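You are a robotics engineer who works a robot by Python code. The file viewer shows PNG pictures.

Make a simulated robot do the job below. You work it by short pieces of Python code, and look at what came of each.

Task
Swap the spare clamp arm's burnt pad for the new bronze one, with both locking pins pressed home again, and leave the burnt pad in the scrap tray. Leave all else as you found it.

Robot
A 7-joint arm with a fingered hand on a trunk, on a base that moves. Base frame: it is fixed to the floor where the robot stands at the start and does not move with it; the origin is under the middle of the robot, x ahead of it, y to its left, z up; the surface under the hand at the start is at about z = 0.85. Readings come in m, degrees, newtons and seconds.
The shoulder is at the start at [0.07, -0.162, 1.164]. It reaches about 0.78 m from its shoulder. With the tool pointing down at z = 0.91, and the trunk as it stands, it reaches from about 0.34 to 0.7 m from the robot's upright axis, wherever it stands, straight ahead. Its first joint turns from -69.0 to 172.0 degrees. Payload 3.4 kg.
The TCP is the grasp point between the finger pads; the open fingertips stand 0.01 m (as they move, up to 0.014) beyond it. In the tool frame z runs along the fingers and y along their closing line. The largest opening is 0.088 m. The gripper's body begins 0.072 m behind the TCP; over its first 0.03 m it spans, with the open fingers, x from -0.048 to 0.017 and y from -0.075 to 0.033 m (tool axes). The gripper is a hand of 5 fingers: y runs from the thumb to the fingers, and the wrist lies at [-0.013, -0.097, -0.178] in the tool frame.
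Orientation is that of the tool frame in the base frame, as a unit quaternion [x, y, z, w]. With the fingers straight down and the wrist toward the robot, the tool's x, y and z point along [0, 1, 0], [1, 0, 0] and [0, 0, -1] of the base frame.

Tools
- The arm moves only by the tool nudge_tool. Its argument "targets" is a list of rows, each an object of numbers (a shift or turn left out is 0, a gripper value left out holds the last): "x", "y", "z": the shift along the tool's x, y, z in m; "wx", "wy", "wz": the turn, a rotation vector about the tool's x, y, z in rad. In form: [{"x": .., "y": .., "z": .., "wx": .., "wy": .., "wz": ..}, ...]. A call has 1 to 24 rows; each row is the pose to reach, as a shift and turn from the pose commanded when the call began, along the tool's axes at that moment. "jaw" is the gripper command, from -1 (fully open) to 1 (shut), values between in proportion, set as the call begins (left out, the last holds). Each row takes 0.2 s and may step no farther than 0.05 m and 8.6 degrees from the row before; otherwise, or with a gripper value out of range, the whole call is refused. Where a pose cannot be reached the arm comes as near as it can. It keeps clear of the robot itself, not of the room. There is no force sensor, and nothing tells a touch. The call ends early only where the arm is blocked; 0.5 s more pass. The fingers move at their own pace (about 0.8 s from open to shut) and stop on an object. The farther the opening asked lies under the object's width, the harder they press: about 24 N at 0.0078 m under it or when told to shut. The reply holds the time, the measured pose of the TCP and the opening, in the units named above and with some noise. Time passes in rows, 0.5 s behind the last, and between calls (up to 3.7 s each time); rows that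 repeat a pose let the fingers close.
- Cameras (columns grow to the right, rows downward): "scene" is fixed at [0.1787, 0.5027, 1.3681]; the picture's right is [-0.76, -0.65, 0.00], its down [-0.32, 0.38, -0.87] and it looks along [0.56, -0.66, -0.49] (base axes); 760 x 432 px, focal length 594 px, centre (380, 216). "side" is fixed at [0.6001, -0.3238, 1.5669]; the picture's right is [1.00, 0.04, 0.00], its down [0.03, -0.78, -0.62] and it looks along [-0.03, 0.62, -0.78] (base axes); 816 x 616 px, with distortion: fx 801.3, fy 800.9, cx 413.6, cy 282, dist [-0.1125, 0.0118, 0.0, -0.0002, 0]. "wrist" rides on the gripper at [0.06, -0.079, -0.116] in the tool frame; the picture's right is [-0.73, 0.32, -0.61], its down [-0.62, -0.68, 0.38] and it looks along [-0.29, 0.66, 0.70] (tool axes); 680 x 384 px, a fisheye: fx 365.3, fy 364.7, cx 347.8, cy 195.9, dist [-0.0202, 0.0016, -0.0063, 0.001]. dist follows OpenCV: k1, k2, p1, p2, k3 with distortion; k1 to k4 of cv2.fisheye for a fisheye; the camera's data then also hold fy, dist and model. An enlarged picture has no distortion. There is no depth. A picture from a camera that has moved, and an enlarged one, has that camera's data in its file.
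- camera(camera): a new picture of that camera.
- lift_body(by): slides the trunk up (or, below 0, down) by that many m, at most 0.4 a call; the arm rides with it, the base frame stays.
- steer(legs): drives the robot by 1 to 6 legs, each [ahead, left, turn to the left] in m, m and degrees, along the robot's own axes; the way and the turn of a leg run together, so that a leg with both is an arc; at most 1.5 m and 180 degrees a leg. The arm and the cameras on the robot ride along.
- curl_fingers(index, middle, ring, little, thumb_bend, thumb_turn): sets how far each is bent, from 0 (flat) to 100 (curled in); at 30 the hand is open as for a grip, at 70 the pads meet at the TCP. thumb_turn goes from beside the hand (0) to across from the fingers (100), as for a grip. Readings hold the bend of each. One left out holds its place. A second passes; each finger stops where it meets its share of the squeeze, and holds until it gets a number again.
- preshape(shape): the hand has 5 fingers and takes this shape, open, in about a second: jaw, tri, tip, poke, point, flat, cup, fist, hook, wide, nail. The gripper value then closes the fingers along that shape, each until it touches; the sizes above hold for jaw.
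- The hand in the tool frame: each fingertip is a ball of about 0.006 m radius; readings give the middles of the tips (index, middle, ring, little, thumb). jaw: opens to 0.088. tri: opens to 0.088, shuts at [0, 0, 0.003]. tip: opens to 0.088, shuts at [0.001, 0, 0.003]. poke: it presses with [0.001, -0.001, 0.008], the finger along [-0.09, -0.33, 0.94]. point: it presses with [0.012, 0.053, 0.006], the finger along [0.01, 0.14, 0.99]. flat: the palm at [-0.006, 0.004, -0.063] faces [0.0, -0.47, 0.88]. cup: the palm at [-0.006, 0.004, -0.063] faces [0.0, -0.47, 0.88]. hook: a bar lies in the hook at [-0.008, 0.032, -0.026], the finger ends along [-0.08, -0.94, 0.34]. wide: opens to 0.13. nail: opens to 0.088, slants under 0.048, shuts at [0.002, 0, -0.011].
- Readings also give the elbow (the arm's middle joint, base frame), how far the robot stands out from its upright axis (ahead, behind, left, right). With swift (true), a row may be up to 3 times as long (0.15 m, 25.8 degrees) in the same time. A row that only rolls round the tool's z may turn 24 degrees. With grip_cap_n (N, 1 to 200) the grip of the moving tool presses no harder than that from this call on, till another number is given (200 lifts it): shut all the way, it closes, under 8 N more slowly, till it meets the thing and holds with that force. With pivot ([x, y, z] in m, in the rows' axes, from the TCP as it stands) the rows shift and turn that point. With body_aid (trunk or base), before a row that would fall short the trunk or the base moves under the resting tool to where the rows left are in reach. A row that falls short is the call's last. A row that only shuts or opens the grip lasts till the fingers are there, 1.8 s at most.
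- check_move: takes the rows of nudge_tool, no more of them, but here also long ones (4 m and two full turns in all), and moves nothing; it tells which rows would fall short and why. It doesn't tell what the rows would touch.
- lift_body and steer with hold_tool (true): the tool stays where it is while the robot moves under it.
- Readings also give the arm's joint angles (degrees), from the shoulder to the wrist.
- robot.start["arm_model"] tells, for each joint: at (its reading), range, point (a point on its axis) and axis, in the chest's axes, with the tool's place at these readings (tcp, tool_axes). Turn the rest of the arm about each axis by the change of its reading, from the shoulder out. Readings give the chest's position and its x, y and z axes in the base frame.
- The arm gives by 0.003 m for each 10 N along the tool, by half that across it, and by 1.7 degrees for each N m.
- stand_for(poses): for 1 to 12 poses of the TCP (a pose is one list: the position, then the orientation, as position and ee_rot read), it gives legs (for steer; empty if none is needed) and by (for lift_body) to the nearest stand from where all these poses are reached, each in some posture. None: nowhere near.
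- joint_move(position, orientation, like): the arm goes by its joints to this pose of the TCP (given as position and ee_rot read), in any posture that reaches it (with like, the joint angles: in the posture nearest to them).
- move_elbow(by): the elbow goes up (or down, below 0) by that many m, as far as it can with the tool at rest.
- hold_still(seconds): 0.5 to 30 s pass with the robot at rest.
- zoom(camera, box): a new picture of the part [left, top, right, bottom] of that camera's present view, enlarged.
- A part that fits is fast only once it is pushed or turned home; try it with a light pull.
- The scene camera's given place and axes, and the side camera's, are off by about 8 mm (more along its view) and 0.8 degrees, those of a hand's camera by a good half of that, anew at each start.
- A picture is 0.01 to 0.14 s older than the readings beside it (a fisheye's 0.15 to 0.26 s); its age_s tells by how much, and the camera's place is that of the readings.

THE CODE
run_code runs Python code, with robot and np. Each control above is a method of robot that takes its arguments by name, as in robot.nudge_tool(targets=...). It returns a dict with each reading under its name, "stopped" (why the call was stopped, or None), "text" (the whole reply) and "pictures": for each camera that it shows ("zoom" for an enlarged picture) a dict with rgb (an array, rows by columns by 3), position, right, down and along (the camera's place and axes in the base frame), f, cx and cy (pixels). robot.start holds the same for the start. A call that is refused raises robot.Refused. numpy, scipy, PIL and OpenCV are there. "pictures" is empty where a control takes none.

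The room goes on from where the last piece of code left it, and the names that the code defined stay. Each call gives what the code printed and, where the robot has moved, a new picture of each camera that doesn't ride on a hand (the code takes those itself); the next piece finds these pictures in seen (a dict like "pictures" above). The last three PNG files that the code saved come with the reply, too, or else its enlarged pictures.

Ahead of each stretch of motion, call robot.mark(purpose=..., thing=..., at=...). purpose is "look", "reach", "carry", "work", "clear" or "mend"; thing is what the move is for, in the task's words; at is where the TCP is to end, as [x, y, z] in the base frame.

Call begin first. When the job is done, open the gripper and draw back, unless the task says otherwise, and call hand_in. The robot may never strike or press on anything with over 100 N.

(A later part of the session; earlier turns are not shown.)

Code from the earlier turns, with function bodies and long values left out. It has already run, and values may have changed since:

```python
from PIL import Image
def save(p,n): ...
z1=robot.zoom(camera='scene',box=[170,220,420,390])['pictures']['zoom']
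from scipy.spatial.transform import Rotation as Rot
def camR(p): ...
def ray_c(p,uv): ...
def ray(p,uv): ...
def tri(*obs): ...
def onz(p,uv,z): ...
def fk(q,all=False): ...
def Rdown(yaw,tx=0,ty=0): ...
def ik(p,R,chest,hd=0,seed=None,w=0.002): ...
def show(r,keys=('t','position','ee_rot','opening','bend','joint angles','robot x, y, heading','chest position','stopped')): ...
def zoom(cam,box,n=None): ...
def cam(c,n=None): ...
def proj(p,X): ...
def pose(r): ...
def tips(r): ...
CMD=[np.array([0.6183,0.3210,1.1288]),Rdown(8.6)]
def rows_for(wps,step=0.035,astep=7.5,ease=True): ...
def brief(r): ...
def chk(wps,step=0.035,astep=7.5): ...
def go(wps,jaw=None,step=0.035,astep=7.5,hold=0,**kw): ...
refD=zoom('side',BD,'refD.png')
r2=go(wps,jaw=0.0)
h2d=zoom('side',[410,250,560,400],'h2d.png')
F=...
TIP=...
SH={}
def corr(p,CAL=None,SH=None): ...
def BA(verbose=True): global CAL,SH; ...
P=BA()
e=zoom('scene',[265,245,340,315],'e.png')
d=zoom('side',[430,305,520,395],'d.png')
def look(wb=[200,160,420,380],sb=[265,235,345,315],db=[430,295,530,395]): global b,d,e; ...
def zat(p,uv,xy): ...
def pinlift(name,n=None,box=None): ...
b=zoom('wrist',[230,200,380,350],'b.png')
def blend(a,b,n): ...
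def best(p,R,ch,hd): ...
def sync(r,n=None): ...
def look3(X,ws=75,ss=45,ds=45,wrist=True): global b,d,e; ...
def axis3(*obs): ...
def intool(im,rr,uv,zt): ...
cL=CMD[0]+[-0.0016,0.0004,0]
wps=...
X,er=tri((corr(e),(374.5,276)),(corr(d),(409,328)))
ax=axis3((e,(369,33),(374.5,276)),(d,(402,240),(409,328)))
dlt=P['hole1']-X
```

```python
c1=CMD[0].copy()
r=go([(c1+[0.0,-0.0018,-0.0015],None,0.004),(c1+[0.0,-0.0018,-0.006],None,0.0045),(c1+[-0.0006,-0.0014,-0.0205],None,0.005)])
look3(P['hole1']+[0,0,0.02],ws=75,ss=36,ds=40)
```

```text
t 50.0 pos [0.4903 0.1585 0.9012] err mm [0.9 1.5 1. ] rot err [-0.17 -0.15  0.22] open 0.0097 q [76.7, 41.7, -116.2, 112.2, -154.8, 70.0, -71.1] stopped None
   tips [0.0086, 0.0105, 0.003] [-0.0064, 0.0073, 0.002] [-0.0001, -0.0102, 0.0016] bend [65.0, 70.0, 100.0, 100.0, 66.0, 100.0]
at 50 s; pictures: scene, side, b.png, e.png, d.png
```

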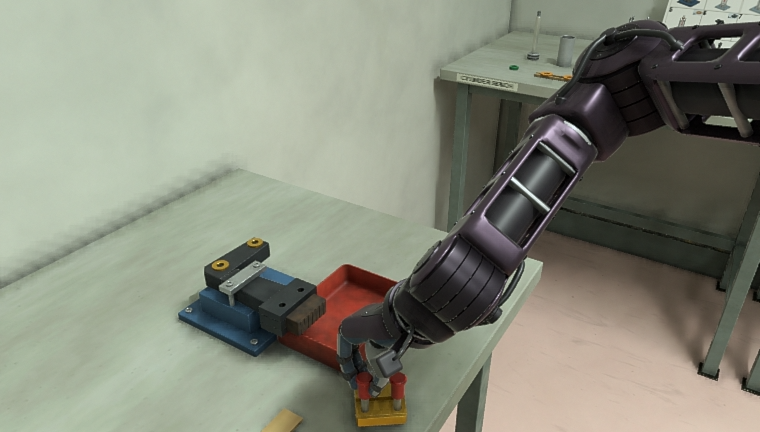

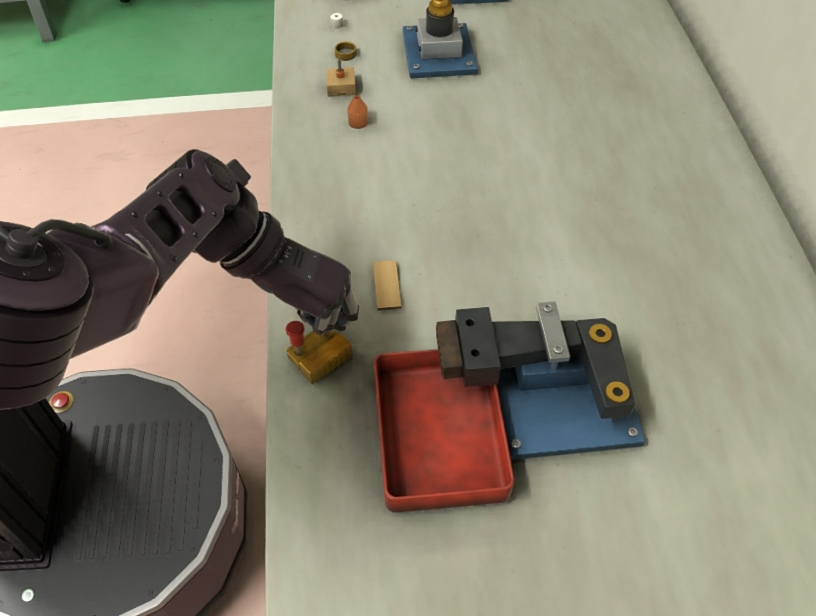

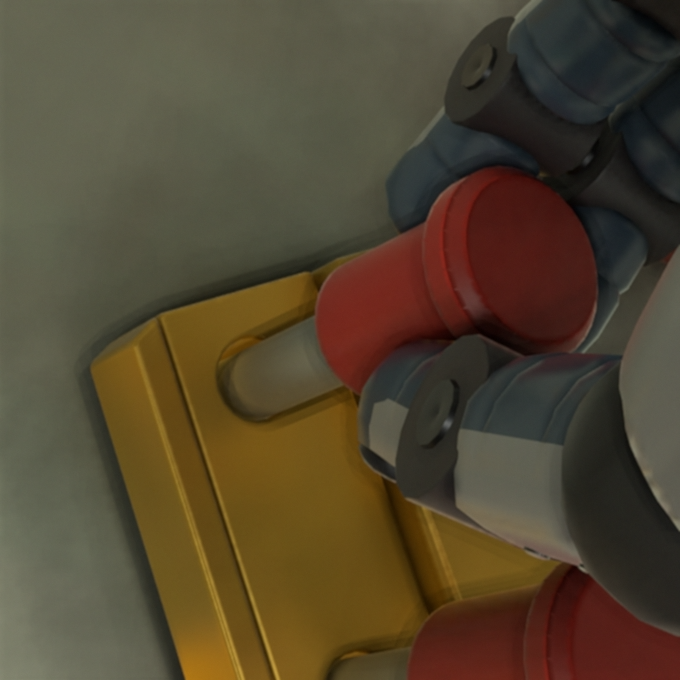

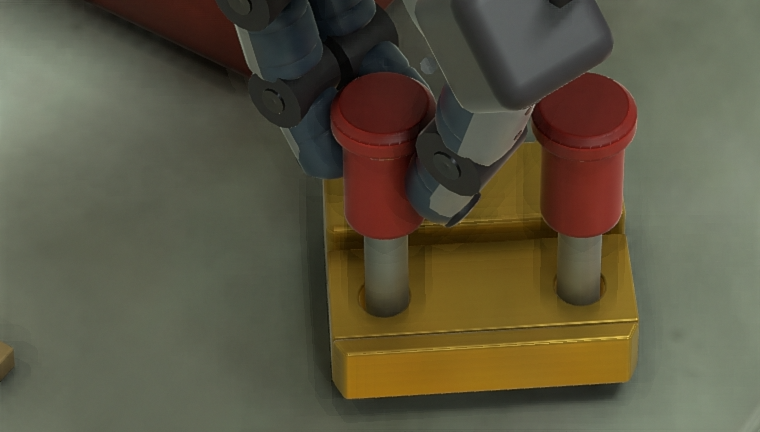

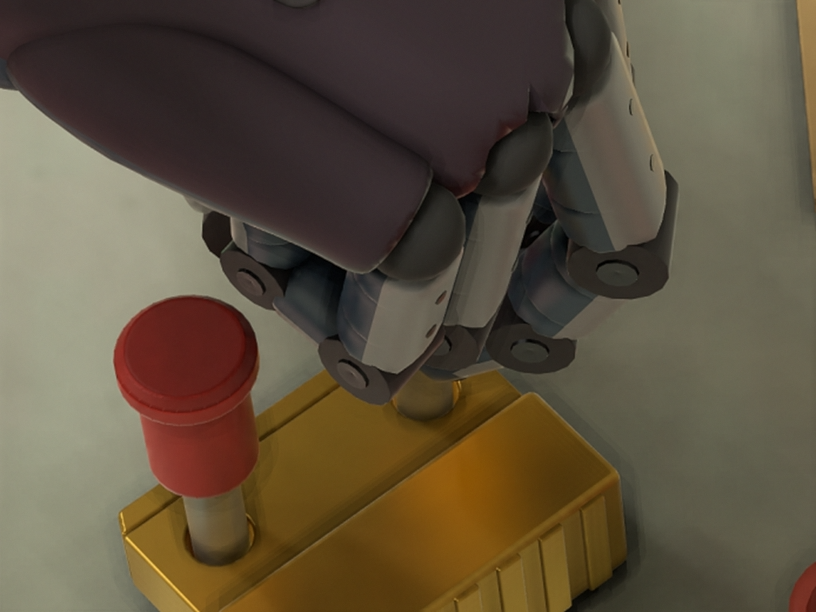

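```python
tD=zoom('side',[360,335,530,525],'tD.png');tD['cam']='side'
for nm,o in {'nearR':[(z1,(683,175))],}.items():pass
ch=np.array([0.0,0.2265,1.271])
nH=np.array([np.cos(np.radians(8.6)),np.sin(np.radians(8.6)),0]);lH=np.array([-nH[1],nH[0],0]);FC=np.array([0.6312,0.1269,0.9061])
for ty in (10,15,20,25,30):
    o=[]
    for k,p,yw in (('padB',FC-0.014*nH+[0,0,.004],-81.4),('up',FC-0.02*nH+[0,0,.05],-81.4),('out',FC-0.05*nH+[0,0,.004],-81.4),('tray',[0.60,0.06,0.868],-81.4),('tray60',[0.60,0.06,0.868],-60),('new',[0.4924,0.1366,0.865],45)):
        q,e_,a_,m=ik(p,Rdown(yw,0,ty),ch,8.7,seed=np.array(r['joint angles']),w=0.004);o.append((k,round(float(m),1) if e_<0.001 else -1))
    print(ty,o)
```

```text
10 [('padB', 7.5), ('up', 7.1), ('out', 8.2), ('tray', 10.4), ('tray60', 15.0), ('new', 11.8)]
15 [('padB', 8.7), ('up', 8.2), ('out', 7.9), ('tray', 11.0), ('tray60', 15.7), ('new', 0.9)]
20 [('padB', 9.3), ('up', 7.9), ('out', 7.2), ('tray', 11.2), ('tray60', 16.1), ('new', 0.0)]
25 [('padB', 9.5), ('up', 7.2), ('out', 6.2), ('tray', 10.9), ('tray60', 12.8), ('new', 0.0)]
30 [('padB', 9.2), ('up', 6.2), ('out', 4.8), ('tray', 10.3), ('tray60', 5.8), ('new', 0.4)]
at 50 s; pictures: tD.png
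```

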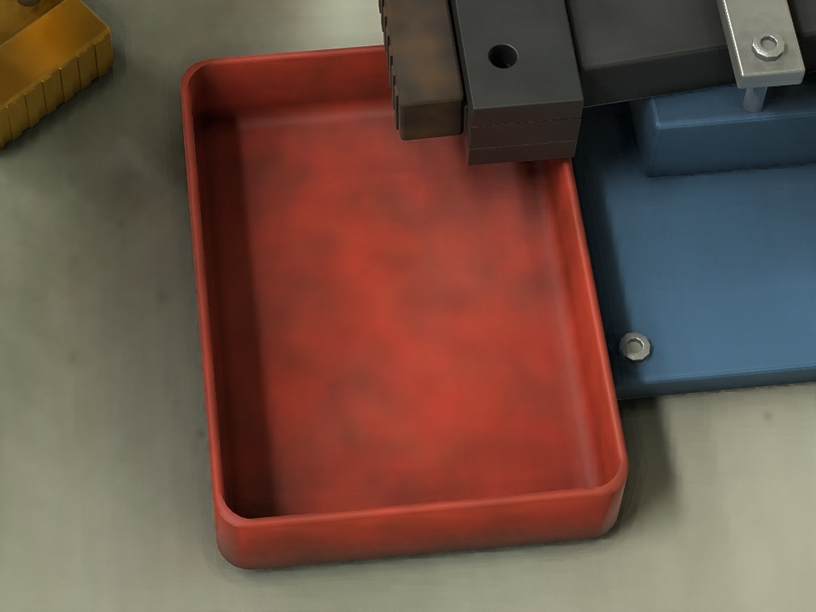

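```python
for nm,o in {'nearL':[(z1,(520,343)),(tD,(190,67))],'nearR':[(z1,(679,175)),(tD,(226,515))],'farR':[(z1,(511,114)),(tD,(619,486))]}.items():
    print(nm,*tri(*[(corr(p),uv) for p,uv in o]))
for uv in ((181,64),(216,526),(630,494),(576,158)):print(onz(corr(tD),uv,0.878))
tS=zoom('scene',[275,255,425,380],'tS.png');tS['cam']='scene'
```

```text
nearL [0.5469 0.1268 0.8846] [0.0002 0.0002]
nearR [ 0.5697 -0.0241  0.8846] [0.0007 0.0007]
farR [ 0.6812 -0.009   0.8822] [0.0002 0.0002]
[0.5435 0.1324 0.878 ]
[ 0.5661 -0.025   0.878 ]
[ 0.685  -0.0092  0.878 ]
[0.6714 0.1033 0.878 ]
at 50 s; pictures: tS.png
```

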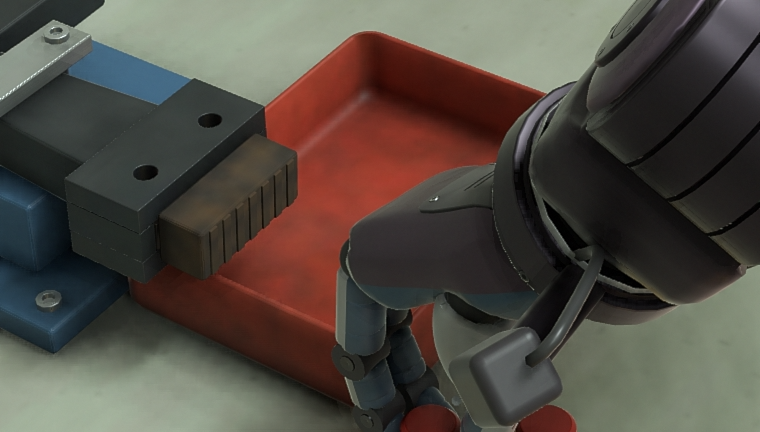

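```python
def H(n,l,z): return np.array([*(FC+n*nH+l*lH)[:2],z])
for k,p,yw,ty in (('tray',H(-0.027,-0.104,0.868),8.6,17),('pinfar',H(-0.009,-0.078,0.904),-35,0),('pinnear',H(-0.045,-0.078,0.904),-10,0)):
    q,e_,a_,m=ik(p,Rdown(yw,0,ty),ch,8.7,seed=np.array(r['joint angles']),w=0.004);print(k,q.round(),round(e_,4),round(m,1))
robot.mark(purpose='clear',thing='locking pin',at=[0.49,0.158,0.94])
c=CMD[0].copy()
r=go([(c,),(c,),(c,),(c+[0,0.001,0.036],None,0.018)],jaw=0.35)
robot.mark(purpose='reach',thing='burnt pad',at=[float(v) for v in H(-0.014,0,0.909)])
RB=Rdown(-81.4,0,17)
wps=[([0.53,0.148,0.965],Rdown(-30,0,5)),(H(-0.035,0,0.962),Rdown(-70,0,14)),(H(-0.022,0,0.938),RB,0.015)]
chk(wps)
```

```text
tray [  54.   51.  -77.   62.  -90.   27. -172.] 0.0004 0.0
pinfar [  81.   37. -115.   73. -131.   60.  -76.] 0.0 21.0
pinnear [  71.   51. -100.   88. -143.   52.  -99.] 0.0 21.1
t 53.1 pos [0.4885 0.1609 0.9363] err mm [-0.9  2.9  0.1] rot err [-0.17 -0.15  0.22] open 0.029 q [80.9, 43.3, -114.6, 116.9, -150.4, 73.2, -73.0] stopped None
   tips [0.007, 0.0199, 0.0036] [-0.0068, 0.0195, 0.0024] [0.0, -0.0208, 0.0022] bend [57.0, 57.0, 95.0, 96.0, 56.0, 100.0]
12 every row is in reach
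fingertips at the last pose, as now bent (base frame): [[0.621, 0.107, 0.937], [0.607, 0.105, 0.933], [0.575, 0.126, 0.977], [0.565, 0.126, 0.979], [0.607, 0.146, 0.936]]
at 53 s; pictures: scene, side
```

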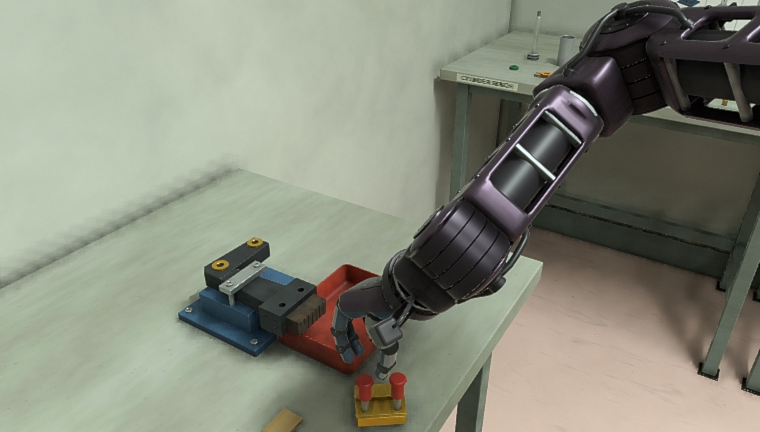

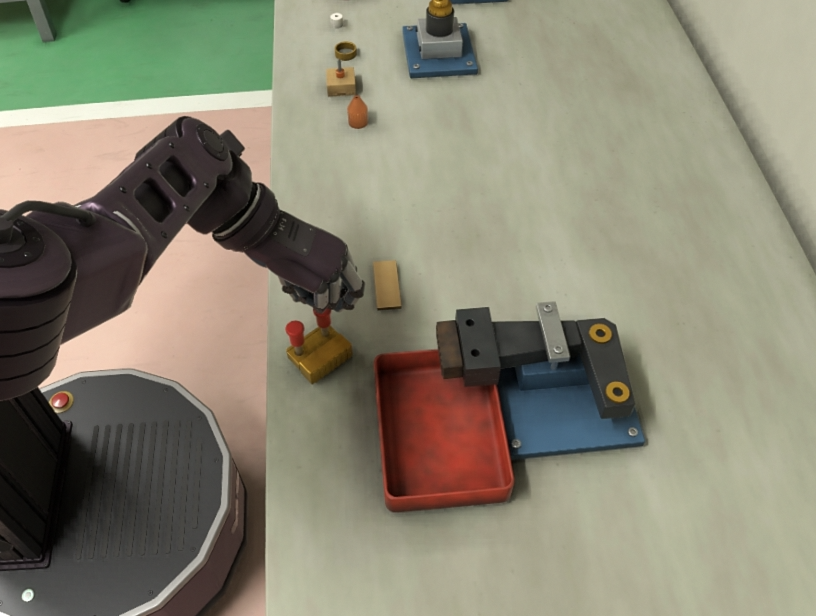

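```python
r=go(wps,jaw=-0.62,grip_cap_n=200)
print(r['text'])
look3(H(-0.01,0,0.92),ws=130,ss=55,ds=65)
for im in (b,e,d):print(im['cam'],proj(corr(im),[[*P['pinL'][:2],0.9226],[*P['pinR'][:2],0.9226]]).round(1).tolist(),proj(corr(im),tips(r))[[0,1,4]].round().tolist())
```

```text
t 56.1 pos [0.6093 0.1252 0.9364] err mm [-0.1  1.6 -1.6] rot err [-0.08 -0.08 -0.26] open 0.0711 q [87.2, 18.9, -127.7, 72.4, -114.5, 78.1, -17.7] stopped None
   tips [0.0079, 0.0424, 0.0039] [-0.0071, 0.0408, 0.003] [-0.0001, -0.0427, 0.0019] bend [37.0, 38.0, 95.0, 96.0, 38.0, 99.0]
t: 56.1
position: [0.6093, 0.1252, 0.9364]
ee_rot: [0.986, 0.072, 0.148, -0.01]
opening: 0.0711
shape: tri
bend: [37.0, 38.0, 95.0, 96.0, 38.0, 99.0]
fingertips: [[0.0079, 0.0424, 0.0039], [-0.0071, 0.0408, 0.003], [-0.0207, -0.0057, -0.0471], [-0.0296, -0.0063, -0.0514], [-0.0001, -0.0427, 0.0019]]
joint angles: [87.2, 18.9, -127.7, 72.4, -114.5, 78.1, -17.7]
elbow: [0.3965, 0.0446, 1.2574]
joints allow a turn about the tool's z of: [60.0, -70.0]
trunk travel left (down, up): [-0.766, 0.174]
robot x, y, heading: [-0.0004, 0.2278, 8.7]
stands out: [0.624, 0.261, 0.261, 0.319]
chest position: [0.0004, 0.2276, 1.2905]
chest axes: [[0.9887, 0.1497, -0.0012], [-0.1497, 0.9887, 0.0013], [0.0013, -0.0011, 1.0]]
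wrist [[227.1, 349.6], [312.5, 208.0]] [[471.0, 158.0], [519.0, 203.0], [346.0, 561.0]]
scene [[290.8, 219.7], [364.1, 160.1]] [[467.0, 117.0], [502.0, 144.0], [316.0, 273.0]]
side [[500.2, 224.0], [525.5, 364.8]] [[424.0, 435.0], [350.0, 444.0], [335.0, 105.0]]
at 56 s; pictures: scene, side, b.png, e.png, d.png
```

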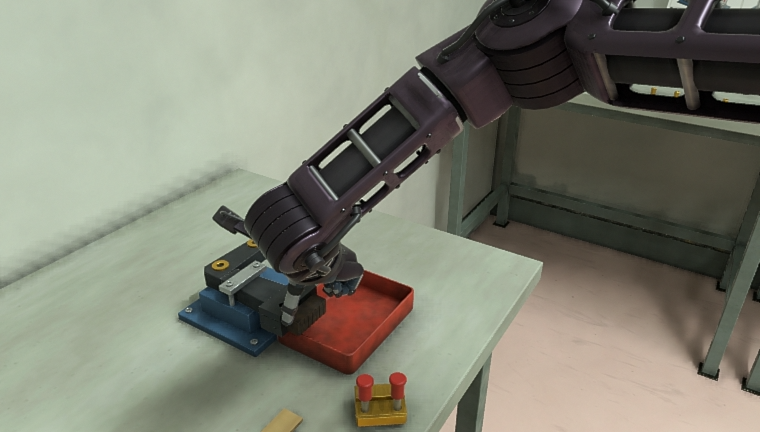

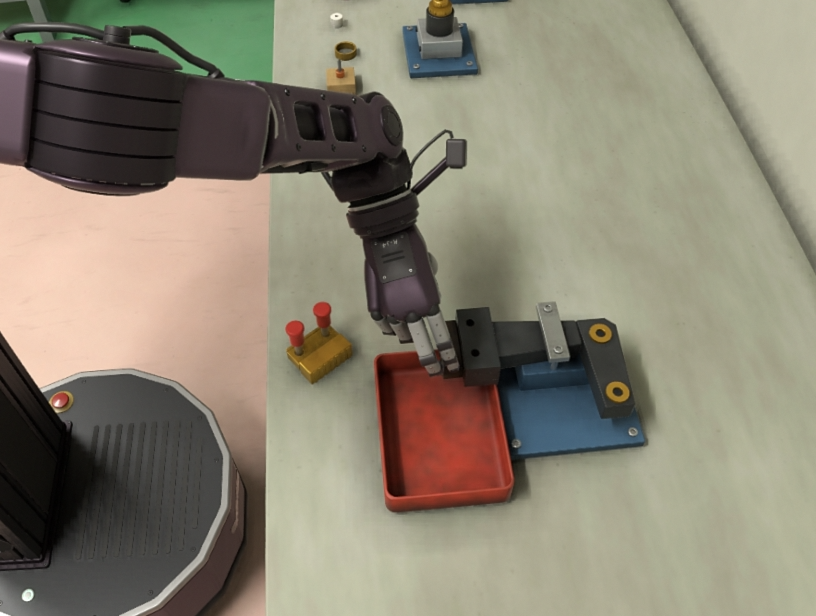

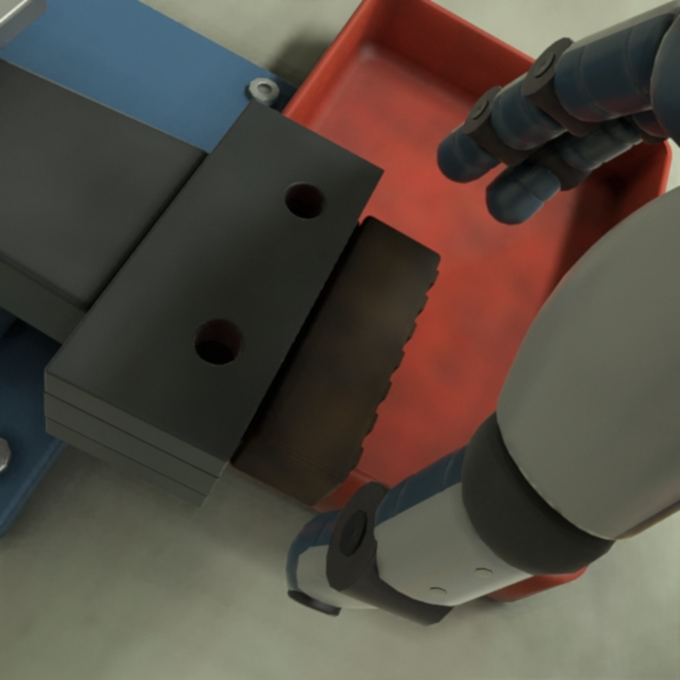

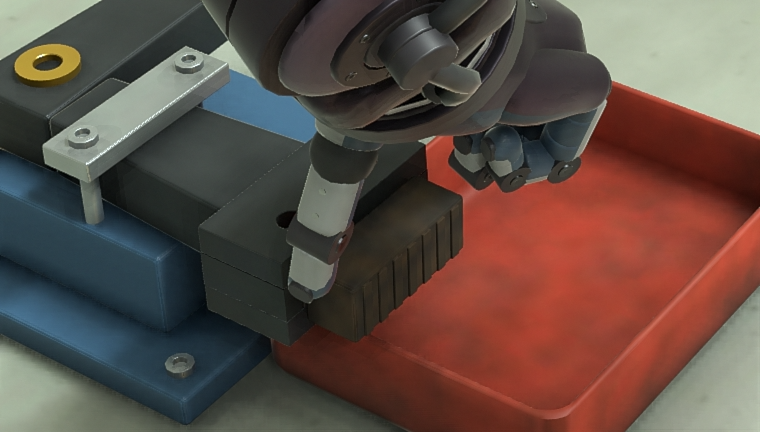

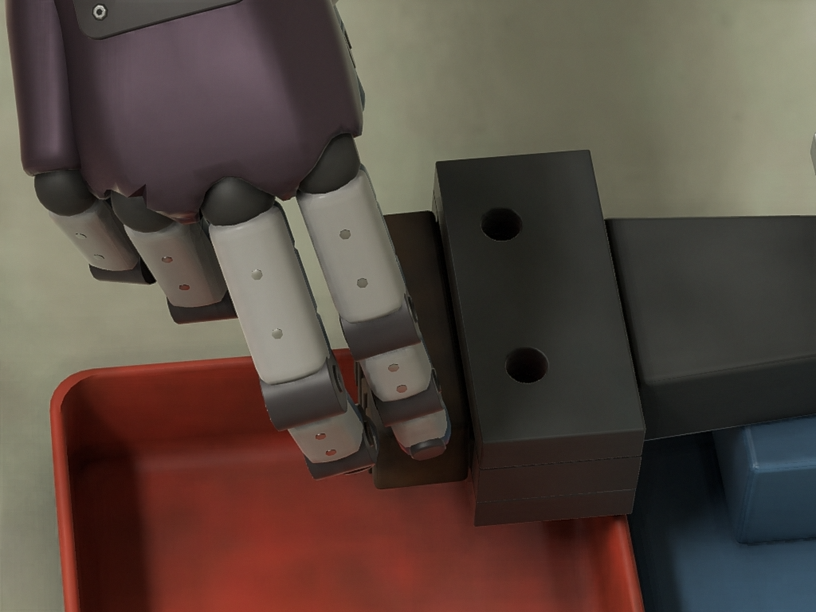

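```python
w3=b;w3['shot']=3;r3=r;d3=d;e3=e
F['boreL']=[(w3,(218,341)),(d3,(501.5,223.5)),(tS,(146,172.5))]
F['boreR']=[(w3,(305,200)),(d3,(527.5,365)),(tS,(209.5,120))]
F['headFL'].append((w3,(226,462)));F['headFR'].append((w3,(383,171)));F['headBL'].append((w3,(45,371)));F['scrNR'].append((w3,(263,88)))
F['headBR']=[(w3,(254,101)),(refD,(589,458)),(tS,(193,80))]
TIP+=[(w3,r3,3,0,(464,157)),(w3,r3,3,1,(514,197)),(d3,r3,3,0,(422,431))]
P0=dict(P);P=BA()
FC0=FC.copy();FC=np.r_[((P['boreL']+P['boreR'])/2-0.01145*nH)[:2],0.9061];print(FC,FC0)
def toH(X):X=np.array(X)-FC;return np.array([X@nH,X@lH,X[2]+FC[2]])
print('hand in head frame',toH(np.array(r3['position'])+SH[3]),'cmd',toH(CMD[0]))
```

```text
pinL [0.6406 0.1459 0.9476] [ 0.1 -0.4] [0.1 0.1] [-0.2  0.2] [-0.4 -0.2]
pinR [0.646  0.1102 0.9482] [ 0.1 -0.2] [-0.  0.] [ 0.7 -0.3] [-0.3 -0.1]
hole1 [0.4901 0.1643 0.8665] [-0. -0.] [-0. -0.] [0.1 0. ]
hole2 [0.4647 0.1387 0.8663] [ 0. -0.] [ 0.1 -0. ] [-0.1  0.1]
ring1 [0.7715 0.1413 0.9206] [-0.1 -0.1] [-0.1  0.1] [0.3 0. ] [-0.1 -0. ]
ring2 [0.7817 0.0739 0.9203] [-0. -0.] [-0.  0.] [-0.1 -0.2]
nutA [0.7192 0.1646 0.9282] [0.  0.2] [ 0.1 -0.3] [-0.2 -0.7] [0.4 0.3]
nutB [0.7268 0.115  0.9284] [0.1 0. ] [ 0. -0.] [-0.2 -0.4]
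headFL [0.6267 0.1618 0.9224] [-0.5  0.1] [-0.  0.] [-0.   0.1] [ 0.1 -0.1]
headFR [0.6375 0.0909 0.9222] [-0.   0.2] [ 0.1 -0. ] [ 0.2 -0. ]
headBL [0.6598 0.1668 0.9225] [-0.1  0.2] [-0.2 -0.1] [0.2 0. ] [-0.1 -0.1]
scrNL [0.6712 0.1722 0.8647] [-0. -0.] [-0.   0.1]
scrFL [0.7887 0.1898 0.8641] [-0.   0.2] [0.3 0.1] [-1.1 -0.2]
scrNR [0.691  0.045  0.8647] [ 0.5 -0.1] [-0.3 -0. ] [0.4 0.2]
boreL [0.641  0.1458 0.9226] [0.  0.1] [0.  0.1] [-0.2 -0.2]
boreR [0.6464 0.11   0.9226] [-0.1  0.1] [-0.  0.] [ 0.2 -0.2]
headBR [0.6703 0.0959 0.9219] [-0.3  0.1] [-0. -0.] [ 0.6 -0.4]
tip scene 1 0 [ 0.9 -0. ]
tip scene 1 1 [-0.4  0.4]
tip scene 1 4 [-0.3 -0.5]
tip side 1 4 [ 0.2 -0.3]
tip side 1 1 [-0.   0.1]
tip wrist 2 0 [-0.8 -0.4]
tip wrist 2 1 [-0.6 -0.4]
tip scene 2 0 [0.2 1.1]
tip scene 2 1 [-0.3  0.6]
tip scene 2 4 [ 0.5 -0.3]
tip side 2 4 [-0.2 -0.8]
tip wrist 3 0 [ 0.7 -0.1]
tip wrist 3 1 [0.5 1.1]
tip side 3 0 [-0.8  0.2]
scene [-1.2 -3.8 -4.8] [-0.05 -0.04 -0.24]
side [ 1.6 -0.9 -4.1] [ 0.15  0.15 -0.57]
wrist [0.  2.3 4.1] [-0.02  0.05  0.42]
{0: array([0.1, 1.2, 0.3]), 1: array([-0.1, -0.1, -0.2]), 2: array([ 0.4, -0.7, -0.1]), 3: array([-0.3, -0.1, -0.1])}
[0.6324 0.1262 0.9061] [0.6312 0.1269 0.9061]
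hand in head frame [-0.0233  0.0024  0.9363] cmd [-0.0231  0.0009  0.938 ]
at 56 s; pictures: none, as the robot has not moved
```

```python
r=go([(H(-0.0165,-0.0010,0.918),None,0.011),(H(-0.0148,-0.0012,0.9095),None,0.009)])
r=go([(CMD[0],)],jaw=-0.09,hold=1)
look3(H(-0.01,0,0.91),ws=130,ss=45,ds=50)
print(toH(r['position']),[toH(t) for t in tips(r)[[0,1,4]]])
```

```text
t 57.1 pos [0.618  0.1247 0.9097] err mm [0.1 1.9 0.2] rot err [-0.1  -0.08 -0.15] open 0.0711 q [82.8, 16.4, -127.8, 64.6, -115.3, 74.8, -20.0] stopped None
   tips [0.0079, 0.0424, 0.0039] [-0.0071, 0.0408, 0.003] [-0.0001, -0.0427, 0.0019] bend [37.0, 38.0, 95.0, 96.0, 38.0, 99.0]
t 58.5 pos [0.6181 0.1243 0.9097] err mm [0.2 1.5 0.2] rot err [-0.1  -0.08 -0.15] open 0.048 q [82.8, 16.5, -127.8, 64.7, -115.3, 74.8, -20.0] stopped None
   tips [0.0064, 0.0317, 0.004] [-0.0072, 0.032, 0.0028] [-0.0004, -0.0312, 0.0019] bend [46.0, 47.0, 99.0, 100.0, 51.0, 100.0]
[-0.0144  0.0003  0.9097] [array([-0.0072, -0.0315,  0.9078]), array([-0.0205, -0.0317,  0.905 ]), array([-0.0141,  0.0314,  0.9077])]
at 58 s; pictures: scene, side, b.png, e.png, d.png
```

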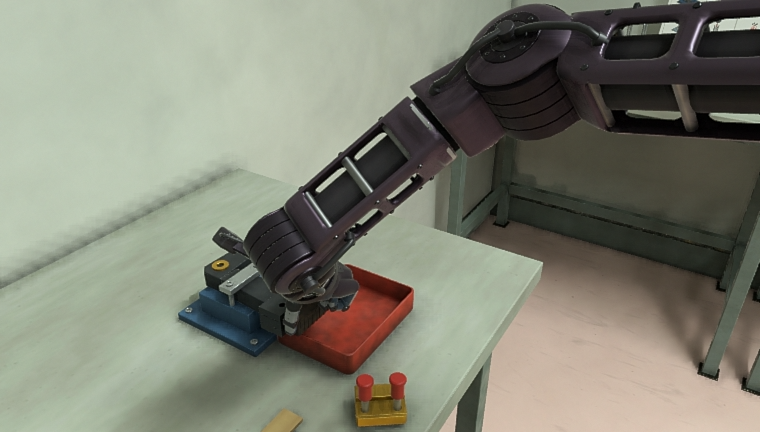

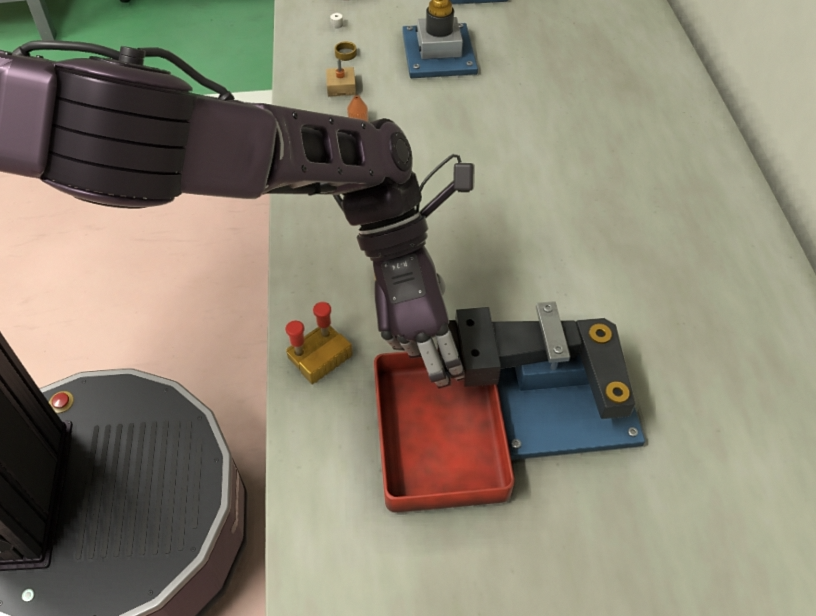

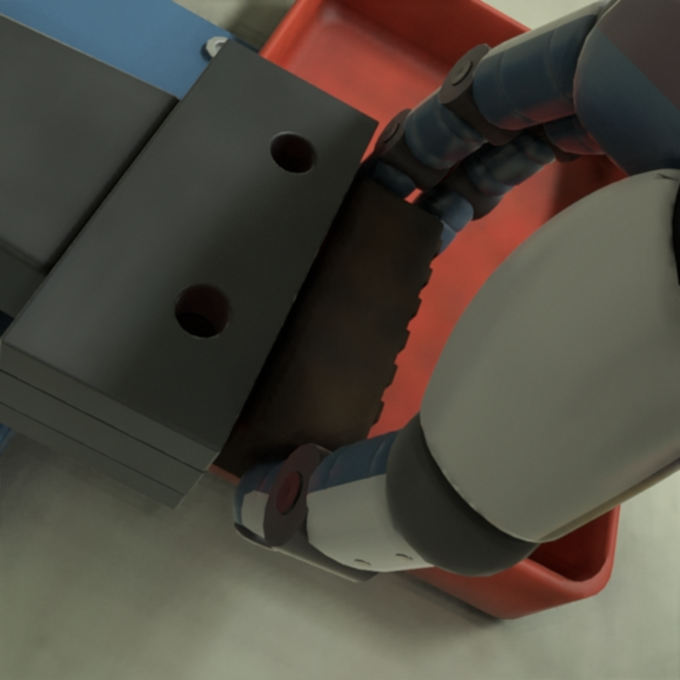

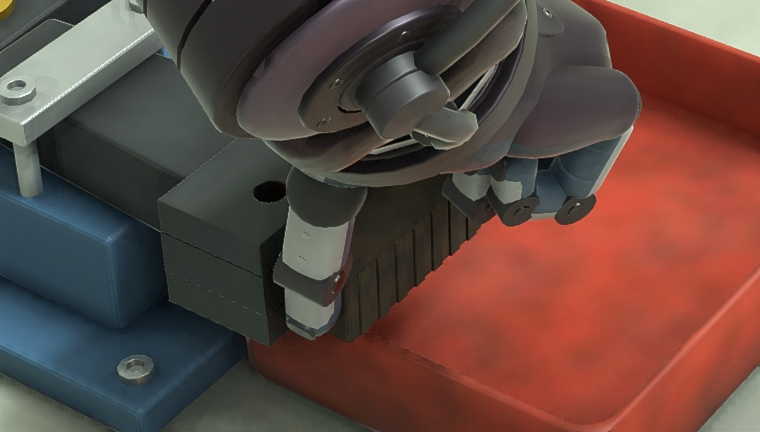

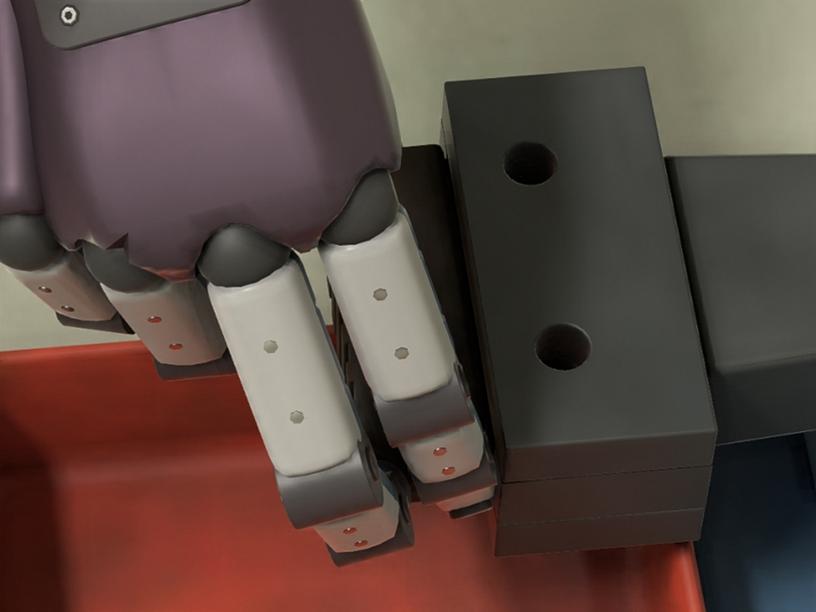

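```python
robot.mark(purpose='work',thing='burnt pad',at=[float(v) for v in H(-0.048,0,0.91)])
c=CMD[0].copy()
r=go([(c,),(c-0.006*nH+[0,0,0.0004],None,0.003),(c-0.016*nH+[0,0,0.0008],None,0.005)],jaw=0.0)
look3(H(-0.02,0,0.91),ws=130,ss=45,ds=50)
print(toH(r['position']),[toH(t) for t in tips(r)[[0,1,4]]])
```

```text
t 60.8 pos [0.6031 0.1228 0.9089] err mm [ 1.   2.4 -1.4] rot err [-0.08 -0.08 -0.26] open 0.0493 q [83.9, 18.3, -128.3, 70.7, -116.4, 76.3, -16.2] stopped None
   tips [0.0064, 0.0317, 0.004] [-0.0072, 0.032, 0.0028] [-0.0007, -0.0307, 0.0032] bend [46.0, 47.0, 100.0, 100.0, 49.0, 100.0]
[-0.0295  0.001   0.9089] [array([-0.0223, -0.0307,  0.907 ]), array([-0.0357, -0.031 ,  0.9042]), array([-0.0291,  0.0317,  0.9056])]
at 61 s; pictures: scene, side, b.png, e.png, d.png
```

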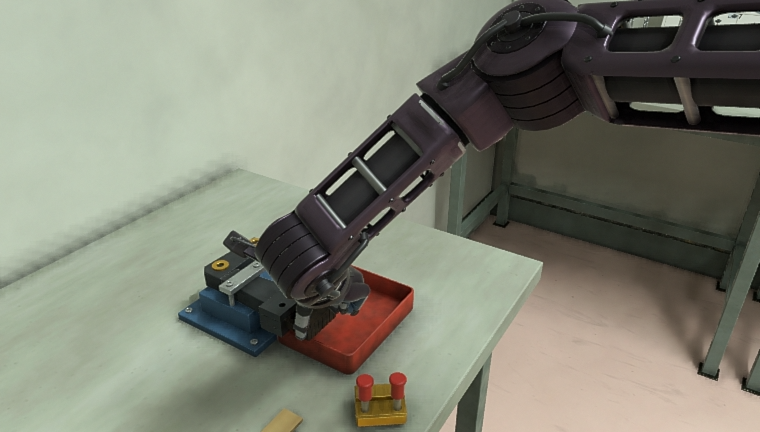

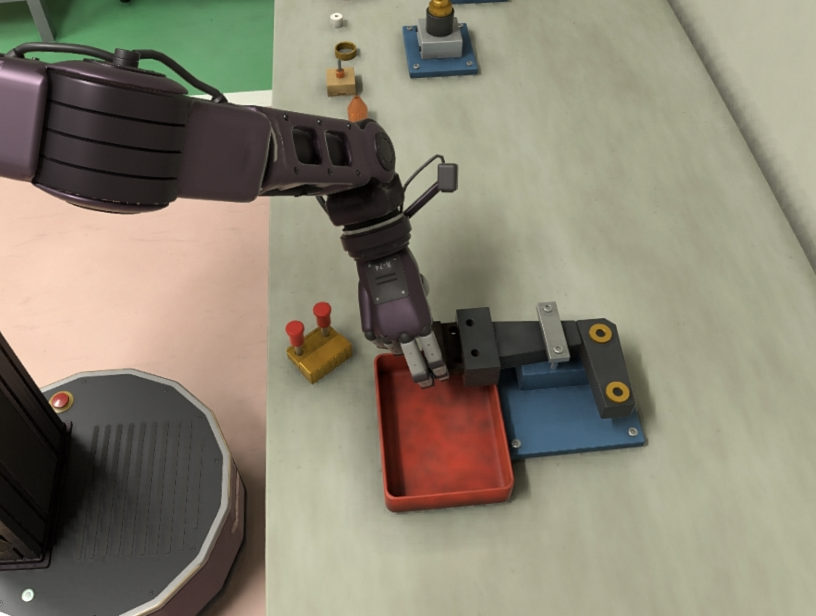

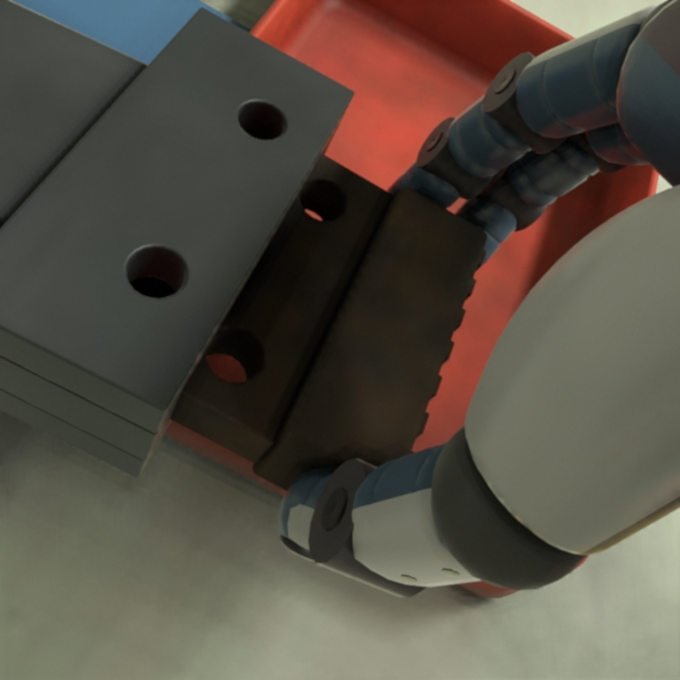

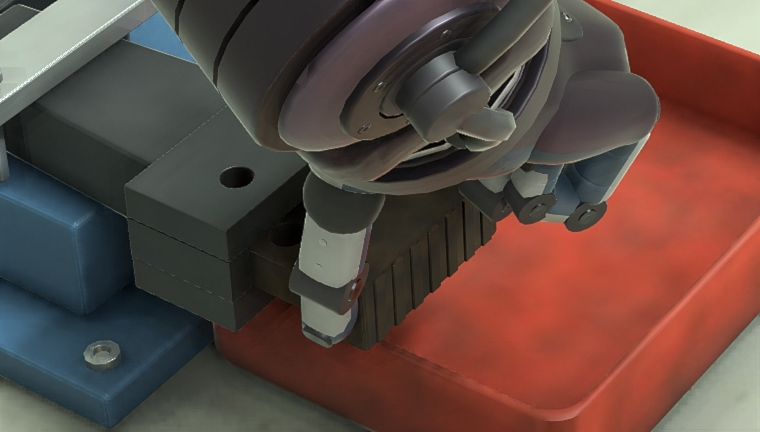

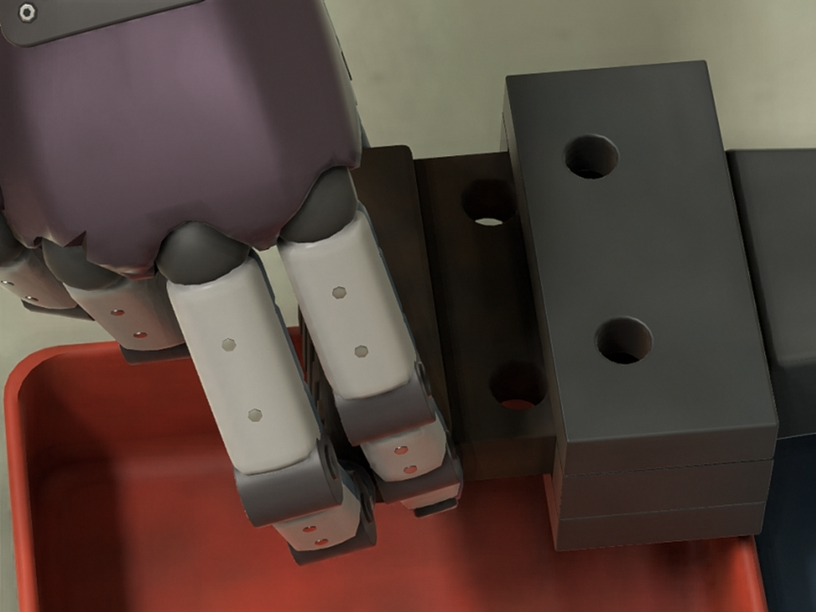

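```python
r=go([(c-0.032*nH+[0,0,0.0012],None,0.008)]);rOut=r;cOut=CMD[0].copy()
look3(H(-0.022,0,0.91),ws=130,ss=45,ds=50);bO,eO,dO=b,e,d
print(toH(r['position']))
chs=np.array(r['chest position'])
for yw in (8.6,0,-10,-20):
    q,e_,a_,m=ik(H(-0.027,-0.104,0.868),Rdown(yw,0,17),chs,8.7,seed=np.array([70,45,-100,70,-120,30,-120.]),w=0.004);print(yw,q.round(),round(e_,4),round(m,1))
for yw in (8.6,-5,-15):
    chk([(H(-0.05,-0.02,0.925),Rdown(-75,0,17)),(H(-0.035,-0.095,0.93),Rdown(yw,0,17)),(H(-0.027,-0.104,0.868),None,0.02)])
```

```text
t 61.9 pos [0.5867 0.1201 0.9116] err mm [0.4 2.1 0.9] rot err [-0.1  -0.08 -0.15] open 0.0485 q [84.9, 20.1, -128.9, 76.6, -117.6, 77.8, -12.4] stopped None
   tips [0.0079, 0.032, 0.0044] [-0.0072, 0.032, 0.0028] [-0.0026, -0.0309, 0.003] bend [46.0, 46.0, 100.0, 100.0, 49.0, 100.0]
[-0.0461  0.0008  0.9116]
8.6 [  53.   49.  -79.   60.  -90.   24. -172.] 0.0025 0.0
0 [  61.   50.  -97.   63. -101.   16. -144.] 0.0 28.0
-10 [  54.   50.  -84.   68. -131.   25. -114.] 0.0 32.8
-20 [  50.   50.  -78.   72. -145.   34.  -97.] 0.0 18.6
17 every row is in reach
fingertips at the last pose, as now bent (base frame): [[0.652, 0.035, 0.867], [0.654, 0.02, 0.864], [0.623, -0.015, 0.915], [0.623, -0.026, 0.916], [0.591, 0.016, 0.865]]
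15 every row is in reach
fingertips at the last pose, as now bent (base frame): [[0.654, 0.027, 0.867], [0.653, 0.013, 0.864], [0.614, -0.014, 0.915], [0.612, -0.025, 0.916], [0.59, 0.023, 0.865]]
14 every row is in reach
fingertips at the last pose, as now bent (base frame): [[0.655, 0.021, 0.867], [0.651, 0.007, 0.864], [0.608, -0.013, 0.915], [0.604, -0.023, 0.916], [0.591, 0.028, 0.865]]
at 62 s; pictures: scene, side, b.png, e.png, d.png
```

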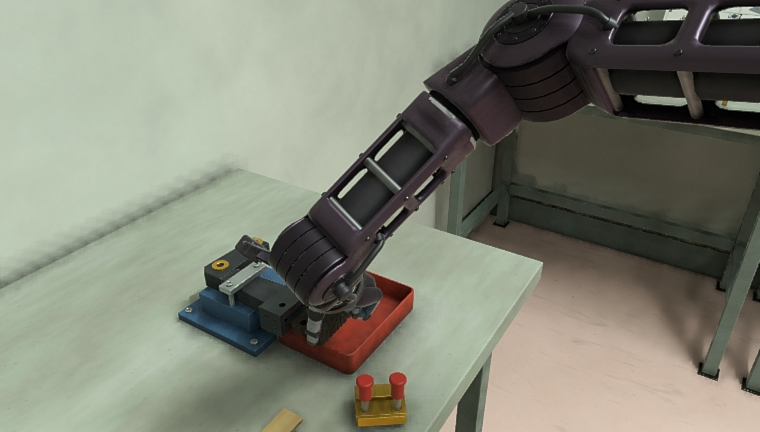

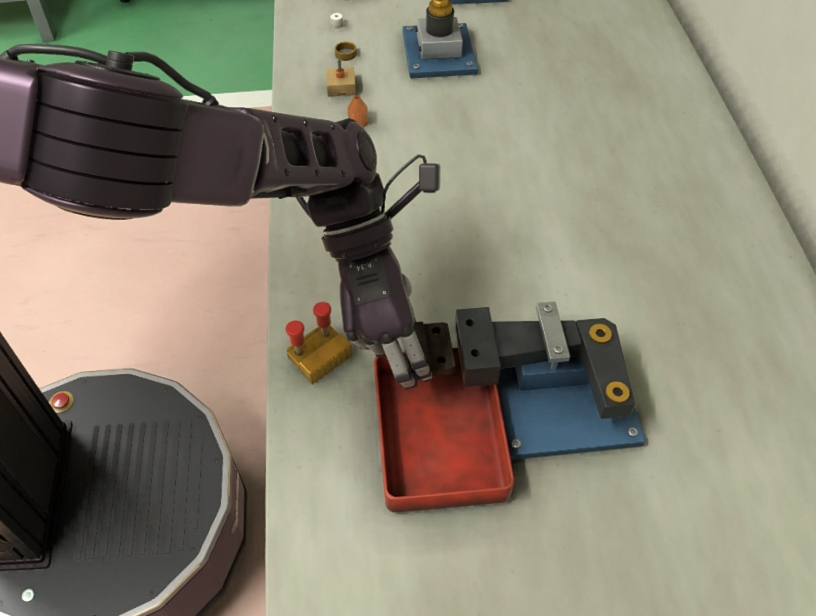

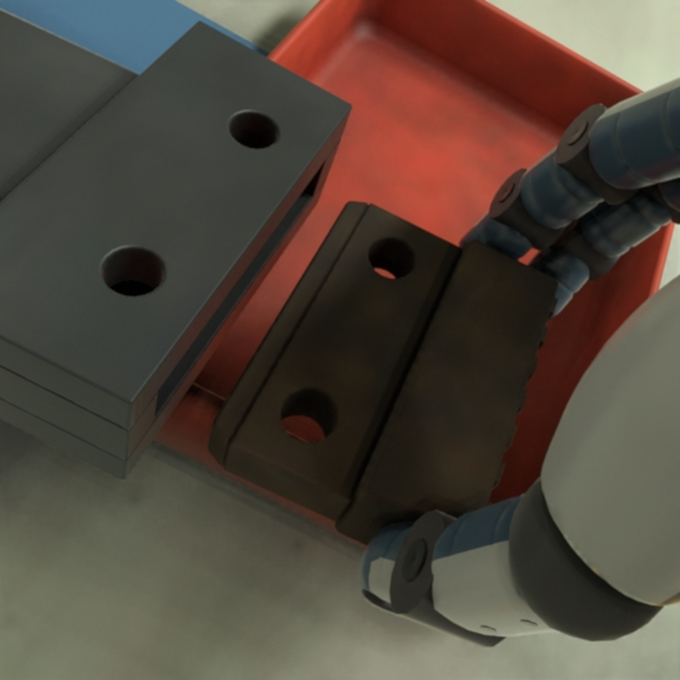

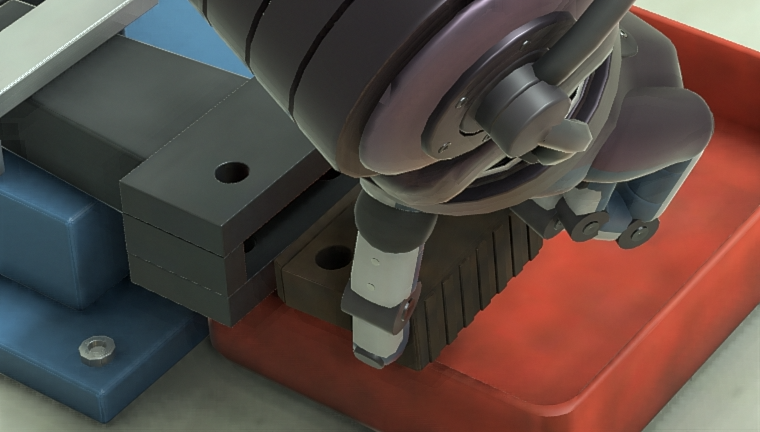

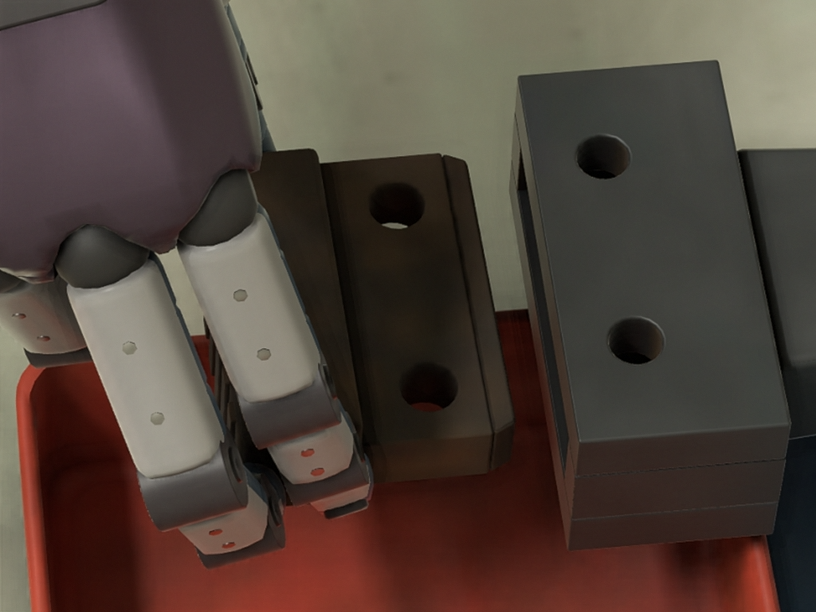

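```python
def T(*o): 
    X,er=tri(*[(corr(p),uv) for p,uv in o]);return toH(X),(er*1000).round(1)
print('boreL',T((bO,(134,270)),(dO,(603,157)),(eO,(232,172.5))),'boreR',T((bO,(254,130)),(dO,(636,340))))
print('holeL',T((bO,(308,415)),(dO,(397,205)),(eO,(334,258))),T((dO,(397,205)),(eO,(334,258))),'holeR',T((bO,(391,257)),(dO,(429,386))))
print('step L',T((bO,(229,447)),(dO,(441,154))),'step R',T((bO,(371,204)),(dO,(493,433))))
print('shoulder L',T((bO,(350,502)),(dO,(318,150))))
print('lead L',T((dO,(464,159)),(eO,(275,262))))
```

```text
boreL (array([0.012 , 0.0187, 0.9219]), array([1.3, 0.5, 0.9])) boreR (array([ 0.0123, -0.0168,  0.921 ]), array([0.7, 0.7]))
holeL (array([-0.0214,  0.0207,  0.9099]), array([1.4, 0.5, 1.1])) (array([-0.022 ,  0.02  ,  0.9107]), array([0., 0.])) holeR (array([-0.0203, -0.0149,  0.9093]), array([0.7, 0.7]))
step L (array([-0.0126,  0.0317,  0.9079]), array([0.5, 0.5])) step R (array([-0.0113, -0.0245,  0.9089]), array([0.5, 0.5]))
shoulder L (array([-0.0333,  0.0321,  0.9111]), array([0.6, 0.6]))
lead L (array([-0.0099,  0.0286,  0.9102]), array([0.2, 0.2]))
at 62 s; pictures: none, as the robot has not moved
```

```python
def Ttool(*o):
    A=np.zeros((3,3));bb=np.zeros(3);rs=[]
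    for im,rr,uv in o:
        p,R=pose(rr);oo,dv=ray(corr(im),uv);oo=R.T@(oo-p);dv=R.T@dv;M=np.eye(3)-np.outer(dv,dv);A+=M;bb+=M@oo;rs.append((oo,dv))
    X=np.linalg.solve(A,bb);return X,np.round([1000*np.linalg.norm(np.cross(X-o_,d_)) for o_,d_ in rs],1)
print('PIP',Ttool((h2d,r2,(473,315)),(eO,rOut,(638,233))))
print('DIP',Ttool((h2d,r2,(390,290)),(eO,rOut,(584,226))))
e2=zoom('scene',[285,290,345,350],'e2.png');e2['cam']='scene'
# overlay vertical and level lines at the pad's near corners
from PIL import ImageDraw
def overlay(im,segs,n,pts=()):
    I=Image.fromarray(im['rgb']).convert('RGB');I=Image.fromarray(np.clip((np.array(I)/255.)**0.7*255,0,255).astype('uint8'));D=ImageDraw.Draw(I);q=corr(im)
    for s in segs:
        u=proj(q,s);D.line([tuple(x) for x in u],fill=(0,255,255),width=1)
    for X in pts:
        u,v=proj(q,X)[0];D.ellipse([u-2,v-2,u+2,v+2],outline=(255,0,255))
    I.save(n)
def padsegs(o,R):
    # o: midpoint between the holes on the tongue's mid-plane; R columns: toward tongue, left, up
    S=[]
    def box(x0,x1,w,h):
        for z in(-h,h):S.append([(x0,-w,z),(x1,-w,z),(x1,w,z),(x0,w,z),(x0,-w,z)])
        for x in(x0,x1):
            for y in(-w,w):S.append([(x,y,-h),(x,y,h)])
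    box(-0.0322,-0.0122,0.028,0.011);box(-0.0122,0.0092,0.028,0.006);box(0.0092,0.0125,0.026,0.0055)
    a=np.linspace(0,2*np.pi,25)
    for y in(-.018,.018):S.append([(0.005*np.cos(t),y+0.005*np.sin(t),0.006) for t in a])
    return [np.array(s)@R.T+o for s in S]
Rp=Rot.from_euler('ZY',[9.6,0],degrees=True).as_matrix()
overlay(e2,padsegs(H(-0.0215,0.002,0.9048),Rp),'e2.png');overlay(dO,padsegs(H(-0.0215,0.002,0.9048),Rp),'d2.png')
```

```text
PIP (array([-0.0387,  0.0135, -0.0282]), array([0.6, 0.6]))
DIP (array([-0.0324, -0.0029, -0.035 ]), array([2., 2.]))
at 62 s; pictures: e2.png, d2.png
```

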